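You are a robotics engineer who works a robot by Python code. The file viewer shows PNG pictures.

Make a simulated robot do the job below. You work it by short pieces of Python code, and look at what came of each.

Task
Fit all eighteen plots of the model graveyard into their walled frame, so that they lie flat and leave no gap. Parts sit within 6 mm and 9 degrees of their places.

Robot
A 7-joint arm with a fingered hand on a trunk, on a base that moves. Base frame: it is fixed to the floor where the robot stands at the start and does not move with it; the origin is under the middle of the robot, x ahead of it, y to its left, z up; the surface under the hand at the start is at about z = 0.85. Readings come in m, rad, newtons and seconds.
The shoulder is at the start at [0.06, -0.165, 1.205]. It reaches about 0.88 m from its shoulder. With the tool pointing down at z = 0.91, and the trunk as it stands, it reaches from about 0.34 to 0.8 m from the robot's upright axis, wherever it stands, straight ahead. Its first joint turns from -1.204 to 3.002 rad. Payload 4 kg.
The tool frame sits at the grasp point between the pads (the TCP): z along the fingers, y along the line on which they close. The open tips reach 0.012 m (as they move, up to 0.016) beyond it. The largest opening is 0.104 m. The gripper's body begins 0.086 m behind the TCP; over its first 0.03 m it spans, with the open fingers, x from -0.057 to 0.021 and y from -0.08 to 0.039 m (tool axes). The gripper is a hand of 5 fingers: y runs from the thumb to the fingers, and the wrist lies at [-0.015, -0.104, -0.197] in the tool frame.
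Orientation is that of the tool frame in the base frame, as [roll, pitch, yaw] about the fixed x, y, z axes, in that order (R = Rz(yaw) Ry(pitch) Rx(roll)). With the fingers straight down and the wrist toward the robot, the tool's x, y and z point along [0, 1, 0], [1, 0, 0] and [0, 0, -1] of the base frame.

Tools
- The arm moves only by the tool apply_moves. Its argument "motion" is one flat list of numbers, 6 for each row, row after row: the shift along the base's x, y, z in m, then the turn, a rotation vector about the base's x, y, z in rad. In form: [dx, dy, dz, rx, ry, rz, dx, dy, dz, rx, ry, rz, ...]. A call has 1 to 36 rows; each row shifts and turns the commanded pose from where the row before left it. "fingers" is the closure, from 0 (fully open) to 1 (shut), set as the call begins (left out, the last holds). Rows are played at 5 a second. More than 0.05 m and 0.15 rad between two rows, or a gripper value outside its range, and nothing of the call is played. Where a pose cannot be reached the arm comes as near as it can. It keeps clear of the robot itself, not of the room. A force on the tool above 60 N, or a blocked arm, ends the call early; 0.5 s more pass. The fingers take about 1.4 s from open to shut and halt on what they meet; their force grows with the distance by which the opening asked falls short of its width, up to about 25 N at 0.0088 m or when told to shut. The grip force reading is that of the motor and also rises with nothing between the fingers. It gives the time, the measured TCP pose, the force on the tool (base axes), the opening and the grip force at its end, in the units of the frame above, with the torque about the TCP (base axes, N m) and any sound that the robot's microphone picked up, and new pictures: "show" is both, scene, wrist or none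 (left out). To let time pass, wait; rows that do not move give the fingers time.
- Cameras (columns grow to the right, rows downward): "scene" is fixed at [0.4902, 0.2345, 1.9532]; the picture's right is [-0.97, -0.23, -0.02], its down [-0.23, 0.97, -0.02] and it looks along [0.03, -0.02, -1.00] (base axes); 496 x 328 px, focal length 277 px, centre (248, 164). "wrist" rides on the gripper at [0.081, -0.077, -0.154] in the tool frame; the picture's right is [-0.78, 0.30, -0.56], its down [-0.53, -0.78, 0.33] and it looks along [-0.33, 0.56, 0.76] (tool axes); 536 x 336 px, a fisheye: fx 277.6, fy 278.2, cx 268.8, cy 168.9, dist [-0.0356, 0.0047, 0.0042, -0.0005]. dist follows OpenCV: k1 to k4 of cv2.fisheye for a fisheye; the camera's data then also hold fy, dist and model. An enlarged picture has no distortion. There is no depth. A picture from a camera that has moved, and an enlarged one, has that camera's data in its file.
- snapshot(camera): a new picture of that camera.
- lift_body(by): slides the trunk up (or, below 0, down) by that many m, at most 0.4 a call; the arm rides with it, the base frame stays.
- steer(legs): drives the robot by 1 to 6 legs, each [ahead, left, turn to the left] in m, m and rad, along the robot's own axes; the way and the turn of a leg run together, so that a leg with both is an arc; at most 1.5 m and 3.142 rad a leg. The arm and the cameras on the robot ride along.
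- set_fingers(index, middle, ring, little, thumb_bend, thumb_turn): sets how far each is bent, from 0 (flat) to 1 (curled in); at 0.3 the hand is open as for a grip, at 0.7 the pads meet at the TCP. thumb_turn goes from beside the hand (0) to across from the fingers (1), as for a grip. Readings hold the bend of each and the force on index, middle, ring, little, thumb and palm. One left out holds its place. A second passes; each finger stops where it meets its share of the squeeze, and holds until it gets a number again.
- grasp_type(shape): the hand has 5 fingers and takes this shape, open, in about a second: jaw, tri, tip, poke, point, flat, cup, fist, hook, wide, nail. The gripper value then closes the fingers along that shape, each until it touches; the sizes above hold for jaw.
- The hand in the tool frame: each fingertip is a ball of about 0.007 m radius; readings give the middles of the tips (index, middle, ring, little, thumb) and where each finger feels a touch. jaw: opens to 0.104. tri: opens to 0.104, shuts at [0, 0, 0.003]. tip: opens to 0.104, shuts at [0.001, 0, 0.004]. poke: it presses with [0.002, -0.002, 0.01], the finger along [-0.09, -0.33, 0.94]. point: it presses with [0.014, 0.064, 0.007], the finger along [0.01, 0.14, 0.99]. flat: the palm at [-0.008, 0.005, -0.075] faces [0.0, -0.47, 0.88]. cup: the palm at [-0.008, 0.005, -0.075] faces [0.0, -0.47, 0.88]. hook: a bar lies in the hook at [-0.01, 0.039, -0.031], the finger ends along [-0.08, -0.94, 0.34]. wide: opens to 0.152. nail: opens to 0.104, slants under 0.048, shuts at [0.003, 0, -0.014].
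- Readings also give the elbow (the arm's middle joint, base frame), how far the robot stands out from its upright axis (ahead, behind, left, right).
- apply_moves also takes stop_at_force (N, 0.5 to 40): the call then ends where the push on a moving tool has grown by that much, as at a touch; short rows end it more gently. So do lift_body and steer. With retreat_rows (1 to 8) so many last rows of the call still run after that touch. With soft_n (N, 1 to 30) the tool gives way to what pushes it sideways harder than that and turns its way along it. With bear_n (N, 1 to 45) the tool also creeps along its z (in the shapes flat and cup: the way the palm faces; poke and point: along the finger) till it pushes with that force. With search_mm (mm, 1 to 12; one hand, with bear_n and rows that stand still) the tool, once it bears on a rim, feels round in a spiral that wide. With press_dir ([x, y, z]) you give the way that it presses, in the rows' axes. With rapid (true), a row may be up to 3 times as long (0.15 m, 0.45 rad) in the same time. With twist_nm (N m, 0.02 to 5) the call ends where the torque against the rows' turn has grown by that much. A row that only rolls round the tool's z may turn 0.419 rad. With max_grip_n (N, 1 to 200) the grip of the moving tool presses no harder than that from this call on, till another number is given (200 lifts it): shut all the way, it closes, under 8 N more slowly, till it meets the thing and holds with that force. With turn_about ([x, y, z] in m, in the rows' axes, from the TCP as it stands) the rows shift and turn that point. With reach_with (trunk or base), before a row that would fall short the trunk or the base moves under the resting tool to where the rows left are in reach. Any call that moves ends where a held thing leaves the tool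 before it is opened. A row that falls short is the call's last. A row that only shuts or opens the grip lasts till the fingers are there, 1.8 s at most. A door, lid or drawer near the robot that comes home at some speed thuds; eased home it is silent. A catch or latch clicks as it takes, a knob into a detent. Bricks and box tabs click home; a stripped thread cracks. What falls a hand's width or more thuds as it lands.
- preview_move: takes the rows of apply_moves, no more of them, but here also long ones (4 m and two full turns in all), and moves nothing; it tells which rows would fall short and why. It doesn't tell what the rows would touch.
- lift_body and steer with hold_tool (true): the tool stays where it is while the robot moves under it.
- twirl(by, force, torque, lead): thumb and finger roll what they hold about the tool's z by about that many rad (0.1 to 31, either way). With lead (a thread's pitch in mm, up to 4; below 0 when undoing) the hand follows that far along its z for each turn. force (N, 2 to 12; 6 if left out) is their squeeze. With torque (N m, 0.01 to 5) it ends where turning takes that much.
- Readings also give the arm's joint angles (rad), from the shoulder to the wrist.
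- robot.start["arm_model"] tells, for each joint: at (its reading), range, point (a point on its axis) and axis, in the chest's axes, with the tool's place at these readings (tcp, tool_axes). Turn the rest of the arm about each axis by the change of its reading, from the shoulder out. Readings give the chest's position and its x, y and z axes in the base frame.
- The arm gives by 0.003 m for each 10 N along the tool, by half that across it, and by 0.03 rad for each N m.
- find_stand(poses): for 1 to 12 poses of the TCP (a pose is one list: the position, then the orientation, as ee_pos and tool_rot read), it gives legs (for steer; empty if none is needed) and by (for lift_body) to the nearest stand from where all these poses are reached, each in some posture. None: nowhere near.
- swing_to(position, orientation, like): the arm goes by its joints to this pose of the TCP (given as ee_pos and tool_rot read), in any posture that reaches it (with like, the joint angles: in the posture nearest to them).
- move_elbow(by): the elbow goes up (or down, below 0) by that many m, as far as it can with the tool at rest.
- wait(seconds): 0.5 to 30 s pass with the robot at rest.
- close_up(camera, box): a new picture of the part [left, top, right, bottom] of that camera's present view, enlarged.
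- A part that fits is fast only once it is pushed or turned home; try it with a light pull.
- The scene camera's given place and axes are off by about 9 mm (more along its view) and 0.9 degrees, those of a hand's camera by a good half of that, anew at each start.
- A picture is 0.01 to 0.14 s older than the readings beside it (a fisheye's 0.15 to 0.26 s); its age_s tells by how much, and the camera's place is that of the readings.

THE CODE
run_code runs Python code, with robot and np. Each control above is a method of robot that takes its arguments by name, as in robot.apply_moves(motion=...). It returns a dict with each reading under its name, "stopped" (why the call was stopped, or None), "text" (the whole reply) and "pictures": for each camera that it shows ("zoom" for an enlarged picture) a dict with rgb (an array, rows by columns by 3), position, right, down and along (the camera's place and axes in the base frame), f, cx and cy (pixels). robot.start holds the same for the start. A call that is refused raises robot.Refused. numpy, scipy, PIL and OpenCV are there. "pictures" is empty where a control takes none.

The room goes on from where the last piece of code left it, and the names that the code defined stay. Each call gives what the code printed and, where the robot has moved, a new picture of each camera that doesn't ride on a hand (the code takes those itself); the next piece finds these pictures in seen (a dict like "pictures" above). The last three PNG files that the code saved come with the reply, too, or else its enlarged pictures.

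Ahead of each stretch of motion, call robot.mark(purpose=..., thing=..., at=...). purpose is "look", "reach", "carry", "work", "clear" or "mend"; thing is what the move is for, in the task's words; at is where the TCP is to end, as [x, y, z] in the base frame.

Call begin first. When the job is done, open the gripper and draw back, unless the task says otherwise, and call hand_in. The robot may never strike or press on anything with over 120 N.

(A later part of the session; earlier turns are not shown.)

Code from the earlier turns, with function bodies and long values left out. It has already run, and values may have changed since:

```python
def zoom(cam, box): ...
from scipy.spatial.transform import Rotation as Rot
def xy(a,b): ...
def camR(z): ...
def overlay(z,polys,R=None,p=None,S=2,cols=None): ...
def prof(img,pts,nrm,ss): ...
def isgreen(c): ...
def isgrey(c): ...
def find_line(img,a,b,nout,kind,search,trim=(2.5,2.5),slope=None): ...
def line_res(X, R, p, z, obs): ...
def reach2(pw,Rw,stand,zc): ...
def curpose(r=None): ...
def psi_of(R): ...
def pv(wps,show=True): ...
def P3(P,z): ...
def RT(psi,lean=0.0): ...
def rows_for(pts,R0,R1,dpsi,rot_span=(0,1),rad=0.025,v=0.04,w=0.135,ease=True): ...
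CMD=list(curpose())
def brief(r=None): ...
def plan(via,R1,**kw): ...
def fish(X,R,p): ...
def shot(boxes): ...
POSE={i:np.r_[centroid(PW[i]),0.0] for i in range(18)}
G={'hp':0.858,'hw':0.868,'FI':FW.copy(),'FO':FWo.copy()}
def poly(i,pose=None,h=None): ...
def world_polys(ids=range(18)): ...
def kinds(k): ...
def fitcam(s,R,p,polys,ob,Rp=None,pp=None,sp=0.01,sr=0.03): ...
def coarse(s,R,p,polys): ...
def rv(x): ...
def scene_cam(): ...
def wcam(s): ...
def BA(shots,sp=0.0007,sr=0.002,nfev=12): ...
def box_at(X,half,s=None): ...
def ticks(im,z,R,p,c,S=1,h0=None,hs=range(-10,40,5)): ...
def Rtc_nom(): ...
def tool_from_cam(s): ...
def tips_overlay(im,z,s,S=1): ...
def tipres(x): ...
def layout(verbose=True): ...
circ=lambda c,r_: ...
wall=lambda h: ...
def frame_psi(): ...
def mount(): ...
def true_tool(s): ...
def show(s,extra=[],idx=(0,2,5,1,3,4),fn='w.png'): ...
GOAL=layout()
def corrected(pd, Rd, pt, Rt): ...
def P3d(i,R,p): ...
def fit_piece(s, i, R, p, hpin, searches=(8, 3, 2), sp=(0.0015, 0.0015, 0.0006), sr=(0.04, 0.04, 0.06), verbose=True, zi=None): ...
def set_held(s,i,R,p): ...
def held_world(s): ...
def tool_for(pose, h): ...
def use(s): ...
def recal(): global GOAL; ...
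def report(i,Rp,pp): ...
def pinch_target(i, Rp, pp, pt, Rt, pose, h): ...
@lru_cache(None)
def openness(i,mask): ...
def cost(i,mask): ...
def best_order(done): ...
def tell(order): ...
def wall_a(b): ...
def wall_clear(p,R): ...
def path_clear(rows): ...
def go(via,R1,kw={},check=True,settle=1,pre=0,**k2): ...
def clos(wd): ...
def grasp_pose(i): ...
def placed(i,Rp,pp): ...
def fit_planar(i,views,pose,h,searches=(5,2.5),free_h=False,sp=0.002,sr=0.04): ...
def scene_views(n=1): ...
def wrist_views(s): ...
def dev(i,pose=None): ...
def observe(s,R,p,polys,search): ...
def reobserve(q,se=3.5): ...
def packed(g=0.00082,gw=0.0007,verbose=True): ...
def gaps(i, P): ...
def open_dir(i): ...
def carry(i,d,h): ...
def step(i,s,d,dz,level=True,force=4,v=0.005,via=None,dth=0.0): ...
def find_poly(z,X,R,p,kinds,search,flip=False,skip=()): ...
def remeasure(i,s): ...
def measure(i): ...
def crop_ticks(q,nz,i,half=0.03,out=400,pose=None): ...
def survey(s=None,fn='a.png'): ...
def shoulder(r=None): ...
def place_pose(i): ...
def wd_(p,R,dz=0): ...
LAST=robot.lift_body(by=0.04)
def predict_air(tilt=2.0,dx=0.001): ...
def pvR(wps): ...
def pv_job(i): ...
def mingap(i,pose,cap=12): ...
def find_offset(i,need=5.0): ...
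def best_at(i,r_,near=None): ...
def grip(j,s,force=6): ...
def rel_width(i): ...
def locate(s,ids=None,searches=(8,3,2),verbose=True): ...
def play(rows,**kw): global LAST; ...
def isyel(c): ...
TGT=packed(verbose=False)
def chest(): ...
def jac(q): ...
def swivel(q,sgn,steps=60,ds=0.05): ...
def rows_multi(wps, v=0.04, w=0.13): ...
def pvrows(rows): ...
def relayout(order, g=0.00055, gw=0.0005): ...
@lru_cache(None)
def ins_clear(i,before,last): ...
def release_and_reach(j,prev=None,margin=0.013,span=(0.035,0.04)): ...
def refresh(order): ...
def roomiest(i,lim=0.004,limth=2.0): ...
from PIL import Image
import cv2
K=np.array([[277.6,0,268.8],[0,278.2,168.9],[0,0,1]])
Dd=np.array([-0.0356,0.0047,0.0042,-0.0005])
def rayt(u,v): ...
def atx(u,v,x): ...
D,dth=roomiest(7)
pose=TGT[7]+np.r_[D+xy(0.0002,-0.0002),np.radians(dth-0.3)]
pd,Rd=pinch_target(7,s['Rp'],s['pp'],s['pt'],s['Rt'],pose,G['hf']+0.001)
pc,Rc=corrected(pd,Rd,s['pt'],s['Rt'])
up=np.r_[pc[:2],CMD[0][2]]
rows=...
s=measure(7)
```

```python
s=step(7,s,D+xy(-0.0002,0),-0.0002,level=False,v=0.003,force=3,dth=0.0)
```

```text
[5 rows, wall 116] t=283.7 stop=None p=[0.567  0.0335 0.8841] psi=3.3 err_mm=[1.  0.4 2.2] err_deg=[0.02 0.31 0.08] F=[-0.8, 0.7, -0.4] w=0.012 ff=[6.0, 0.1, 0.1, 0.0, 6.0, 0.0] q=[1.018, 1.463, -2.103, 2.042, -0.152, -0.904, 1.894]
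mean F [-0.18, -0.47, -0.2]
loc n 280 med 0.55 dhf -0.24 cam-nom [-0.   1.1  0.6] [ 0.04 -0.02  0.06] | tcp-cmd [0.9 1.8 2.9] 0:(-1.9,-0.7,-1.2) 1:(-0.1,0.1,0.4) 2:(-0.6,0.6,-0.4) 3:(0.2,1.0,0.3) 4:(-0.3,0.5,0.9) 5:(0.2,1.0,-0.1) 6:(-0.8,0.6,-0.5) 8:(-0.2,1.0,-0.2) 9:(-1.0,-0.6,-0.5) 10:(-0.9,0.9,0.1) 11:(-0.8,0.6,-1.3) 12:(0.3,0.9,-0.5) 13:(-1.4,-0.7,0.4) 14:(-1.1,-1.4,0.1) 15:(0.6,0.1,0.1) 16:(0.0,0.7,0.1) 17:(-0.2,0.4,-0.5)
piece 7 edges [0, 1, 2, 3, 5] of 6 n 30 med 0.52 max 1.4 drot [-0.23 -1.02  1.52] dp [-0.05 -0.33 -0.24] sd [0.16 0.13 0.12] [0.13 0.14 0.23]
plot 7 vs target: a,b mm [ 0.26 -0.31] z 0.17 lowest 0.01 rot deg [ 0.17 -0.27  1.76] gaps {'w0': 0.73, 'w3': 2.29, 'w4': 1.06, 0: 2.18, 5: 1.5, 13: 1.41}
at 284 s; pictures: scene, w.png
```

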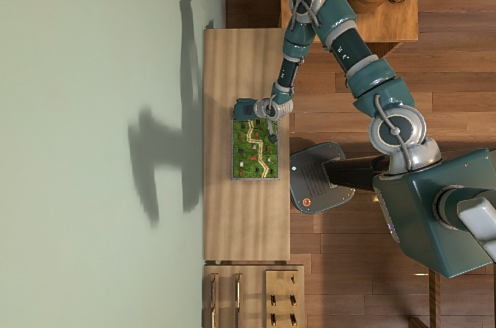

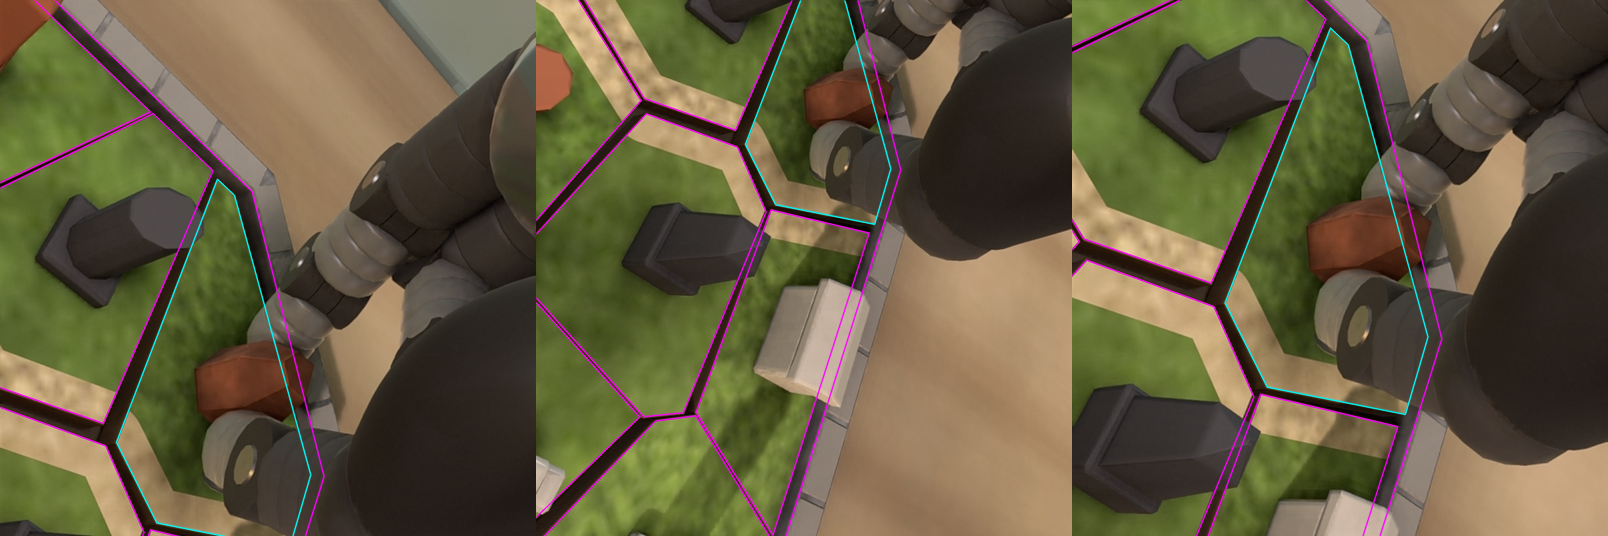

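```python
placed(7,s['Rp'],s['pp']);print(dev(7))
end=P3(xy(0.48,-0.24),1.03);Re_=RT(15,0)
rows=plan([P3(CMD[0],0.975),end],Re_,rot_span=(0.05,0.0),rad=0.03)
txt=pvrows(rows);print(len(rows),txt,path_clear(rows),np.round(np.cumsum(rows[:,2])+CMD[0][2],3))
assert 'every row is in reach' in txt
robot.mark(purpose='clear',thing='plot 7',at=[float(x) for x in end])
play(np.zeros((1,6)),fingers=clos(rel_width(7)));print('released at',LAST['width'])
k=int(np.argmax(np.cumsum(rows[:,2])+CMD[0][2]>0.945))+1
play(rows[:k]);brief()
play(np.vstack([rows[k:],np.zeros((2,6))]),fingers=0.0);brief()
survey()
```

```text
7:(-0.5,0.3,2.2)
8 every row is in reach 0.11651092510054417 [0.901 0.94  0.974 0.992 1.004 1.016 1.026 1.03 ]
released at 0.0229
t=286.5 stop=None p=[0.5611 0.0206 0.9783] psi=5.3 err_mm=[-0.9  1.8  4. ] err_deg=[ 0.07 -0.18 -0.  ] F=[0.0, 0.2, -0.3] w=0.023 ff=[0.1, 0.0, 0.0, 0.0, 0.0, 0.0] q=[1.169, 1.775, -2.025, 2.264, 0.07, -0.792, 1.531]
t=288.7 stop=None p=[ 0.5214 -0.1216  1.0339] psi=14.9 err_mm=[-0.6  2.8  3.9] err_deg=[ 0.02 -0.03 -0.08] F=[0.8, -0.7, -0.3] w=0.0963 ff=[0.0, 0.1, 0.1, 0.1, 0.1, 0.0] q=[0.833, 2.21, -1.817, 2.072, 0.253, 0.07, 1.241]
survey vs target 0:(-1.3,-0.6,-0.9) 1:(-0.1,0.3,1.1)? 2:(-0.1,0.8,-0.3)? 3:(0.2,1.0,0.4) 4:(-0.1,0.5,0.5) 5:(0.5,0.7,0.3) 6:(-0.5,1.1,-1.0) 7:(0.4,-0.5,1.3) 8:(-0.1,0.8,-0.2) 9:(-1.0,-0.6,-0.5) 10:(-1.2,0.9,-0.0) 11:(-1.0,0.3,-0.8) 12:(1.1,0.8,-0.2) 13:(-0.8,-0.6,0.4) 14:(-1.5,-1.3,-0.0)? 15:(0.5,0.1,0.0) 16:(0.2,0.9,0.3) 17:(0.8,0.3,0.3)
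at 291 s; pictures: scene, a.png
```

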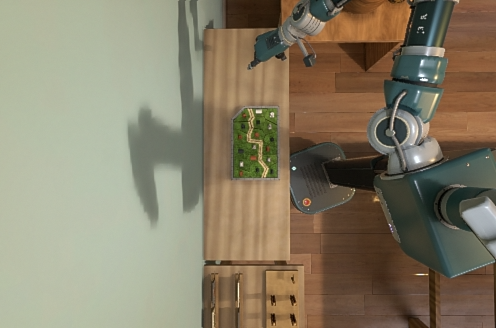

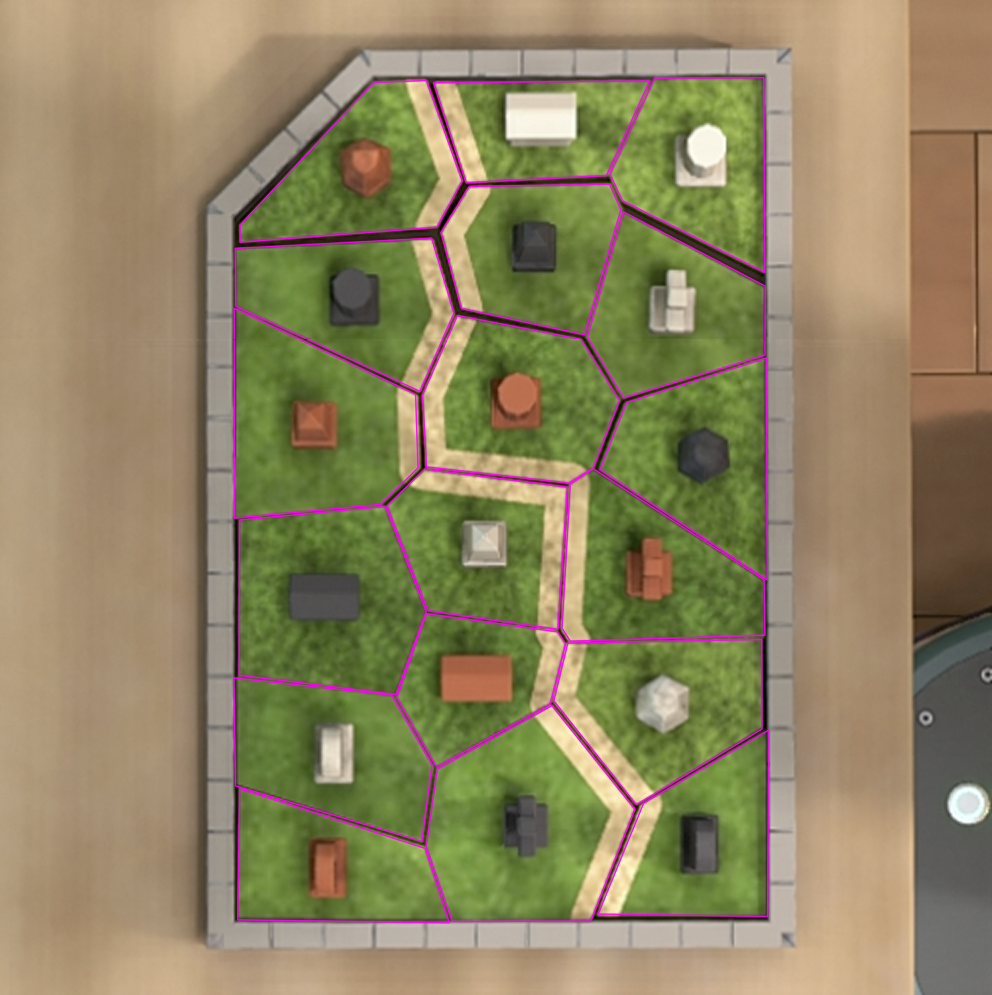

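```python
print(' '.join(dev(i) for i in range(18)))
print('max mm',max(np.linalg.norm(POSE[i][:2]-GOAL[i][:2]) for i in range(18))*1000,'max deg',max(abs(np.degrees(POSE[i][2]-GOAL[i][2])) for i in range(18)))
o=robot.snapshot(camera='wrist');pic=o['pictures']['wrist'];im=pic['rgb']
Image.fromarray(im).resize((1072,672),Image.LANCZOS).save('b.png')
Rc=camR(pic);c=np.array(pic['position'])
P=np.array([P3(p,G['hw']) for p in G['FI']]);uv=cv2.fisheye.projectPoints(((P-c)@Rc)[None],np.zeros(3),np.zeros(3),K,Dd)[0][0];print(np.round(uv))
box=[max(0,int(uv[:,0].min())-12),max(0,int(uv[:,1].min())-22),min(536,int(uv[:,0].max())+12),min(336,int(uv[:,1].max())+12)]
z=zoom('wrist',box);Image.fromarray(z['rgb']).resize((z['rgb'].shape[1]*2,z['rgb'].shape[0]*2),Image.LANCZOS).save('c.png')
a0=robot.start['pictures']['scene']['rgb'];a1=robot.snapshot(camera='scene')['pictures']['scene']['rgb']
Image.fromarray(np.hstack([a0,a1])).resize((1984,656),Image.LANCZOS).save('d.png')
```

```text
0:(-1.3,1.0,-1.1) 1:(-0.3,1.0,0.5) 2:(-0.4,1.6,-0.2) 3:(0.3,1.7,0.2) 4:(-0.1,1.9,0.5) 5:(0.6,2.2,0.5) 6:(-0.2,1.6,-0.8) 7:(-0.3,0.1,1.8) 8:(-0.1,2.0,-0.1) 9:(-1.3,-0.2,-0.7) 10:(-1.4,2.0,-0.0) 11:(-1.1,1.7,-0.8) 12:(1.2,2.0,-0.1) 13:(-0.7,0.0,0.4) 14:(-1.1,-1.0,0.0) 15:(0.4,1.0,-0.0) 16:(0.4,1.9,0.2) 17:(1.0,1.1,0.6)
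max mm 2.4826590703266165 max deg 1.7810442201035284
[[169. 137.]
 [ 97. 202.]
 [ -1.  53.]
 [ 91.   6.]
 [171.  96.]]
at 294 s; pictures: b.png, c.png, d.png
```

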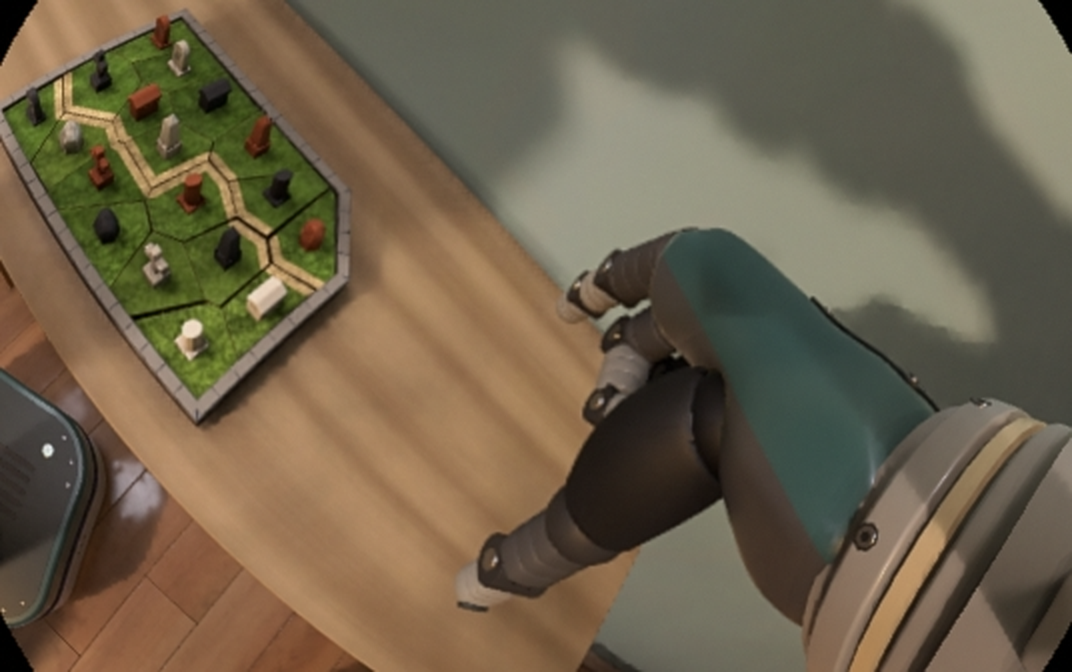

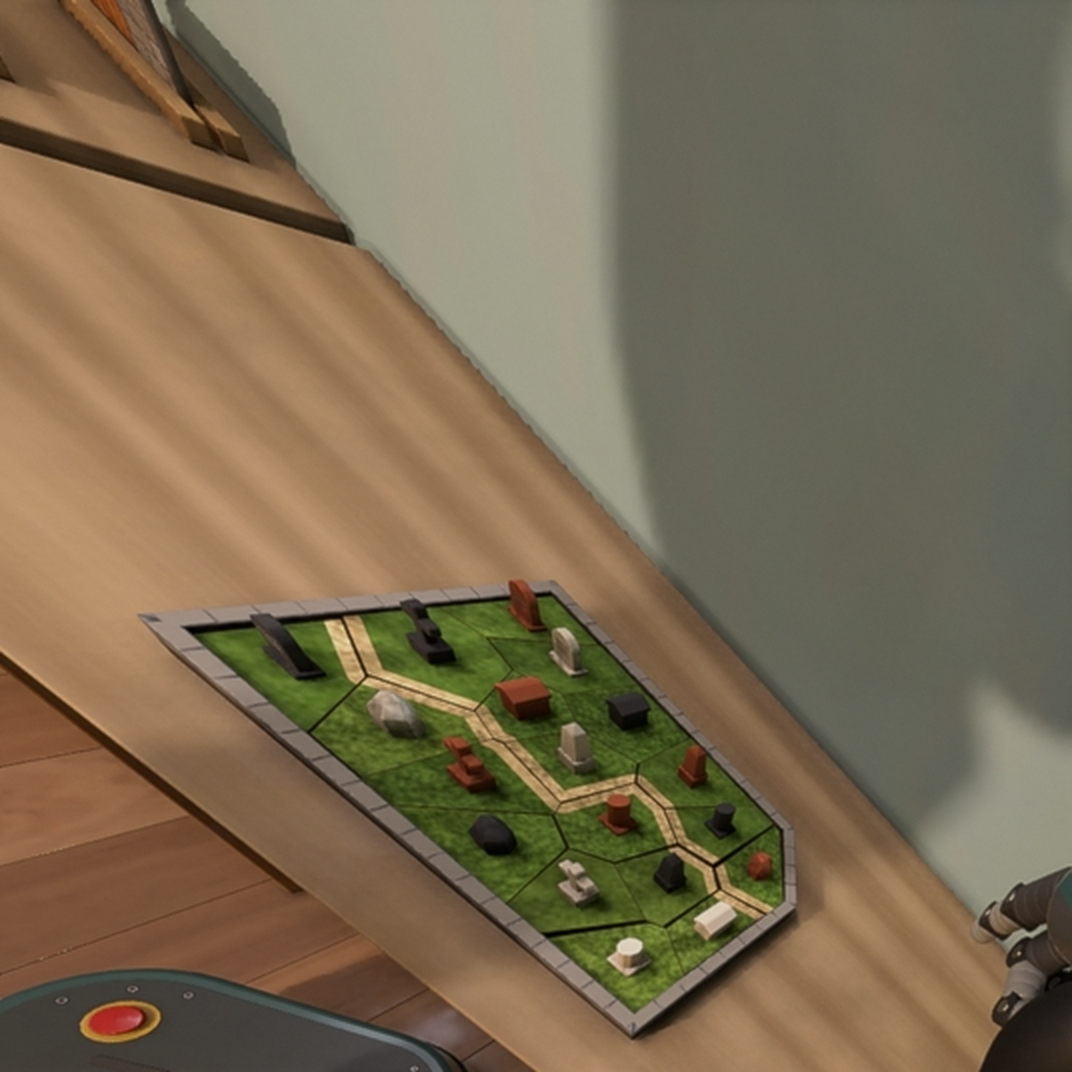

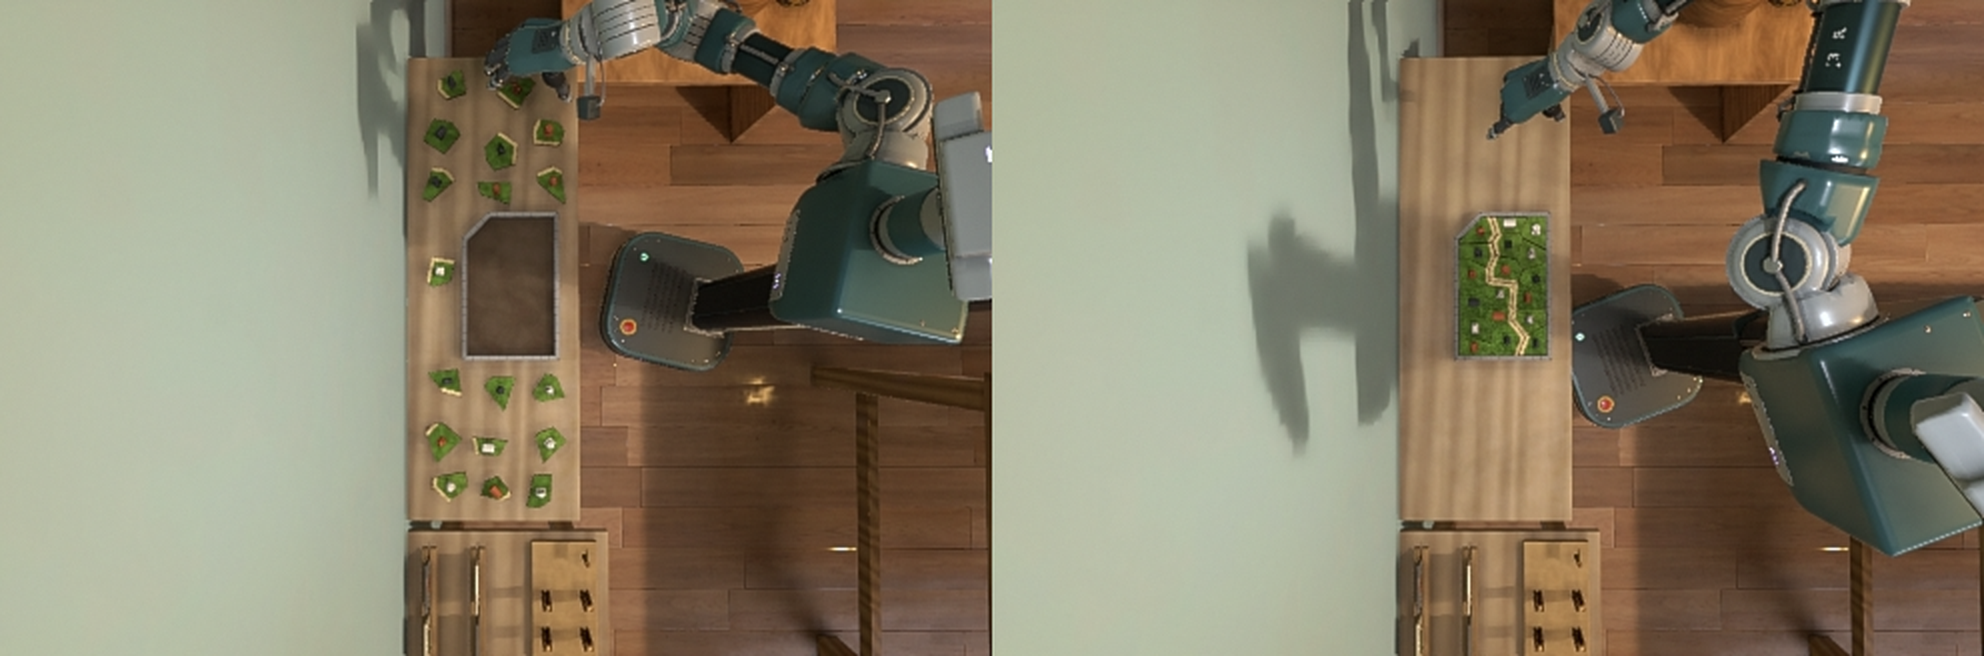

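Request:
hand_in()

```text
Handed in.
```

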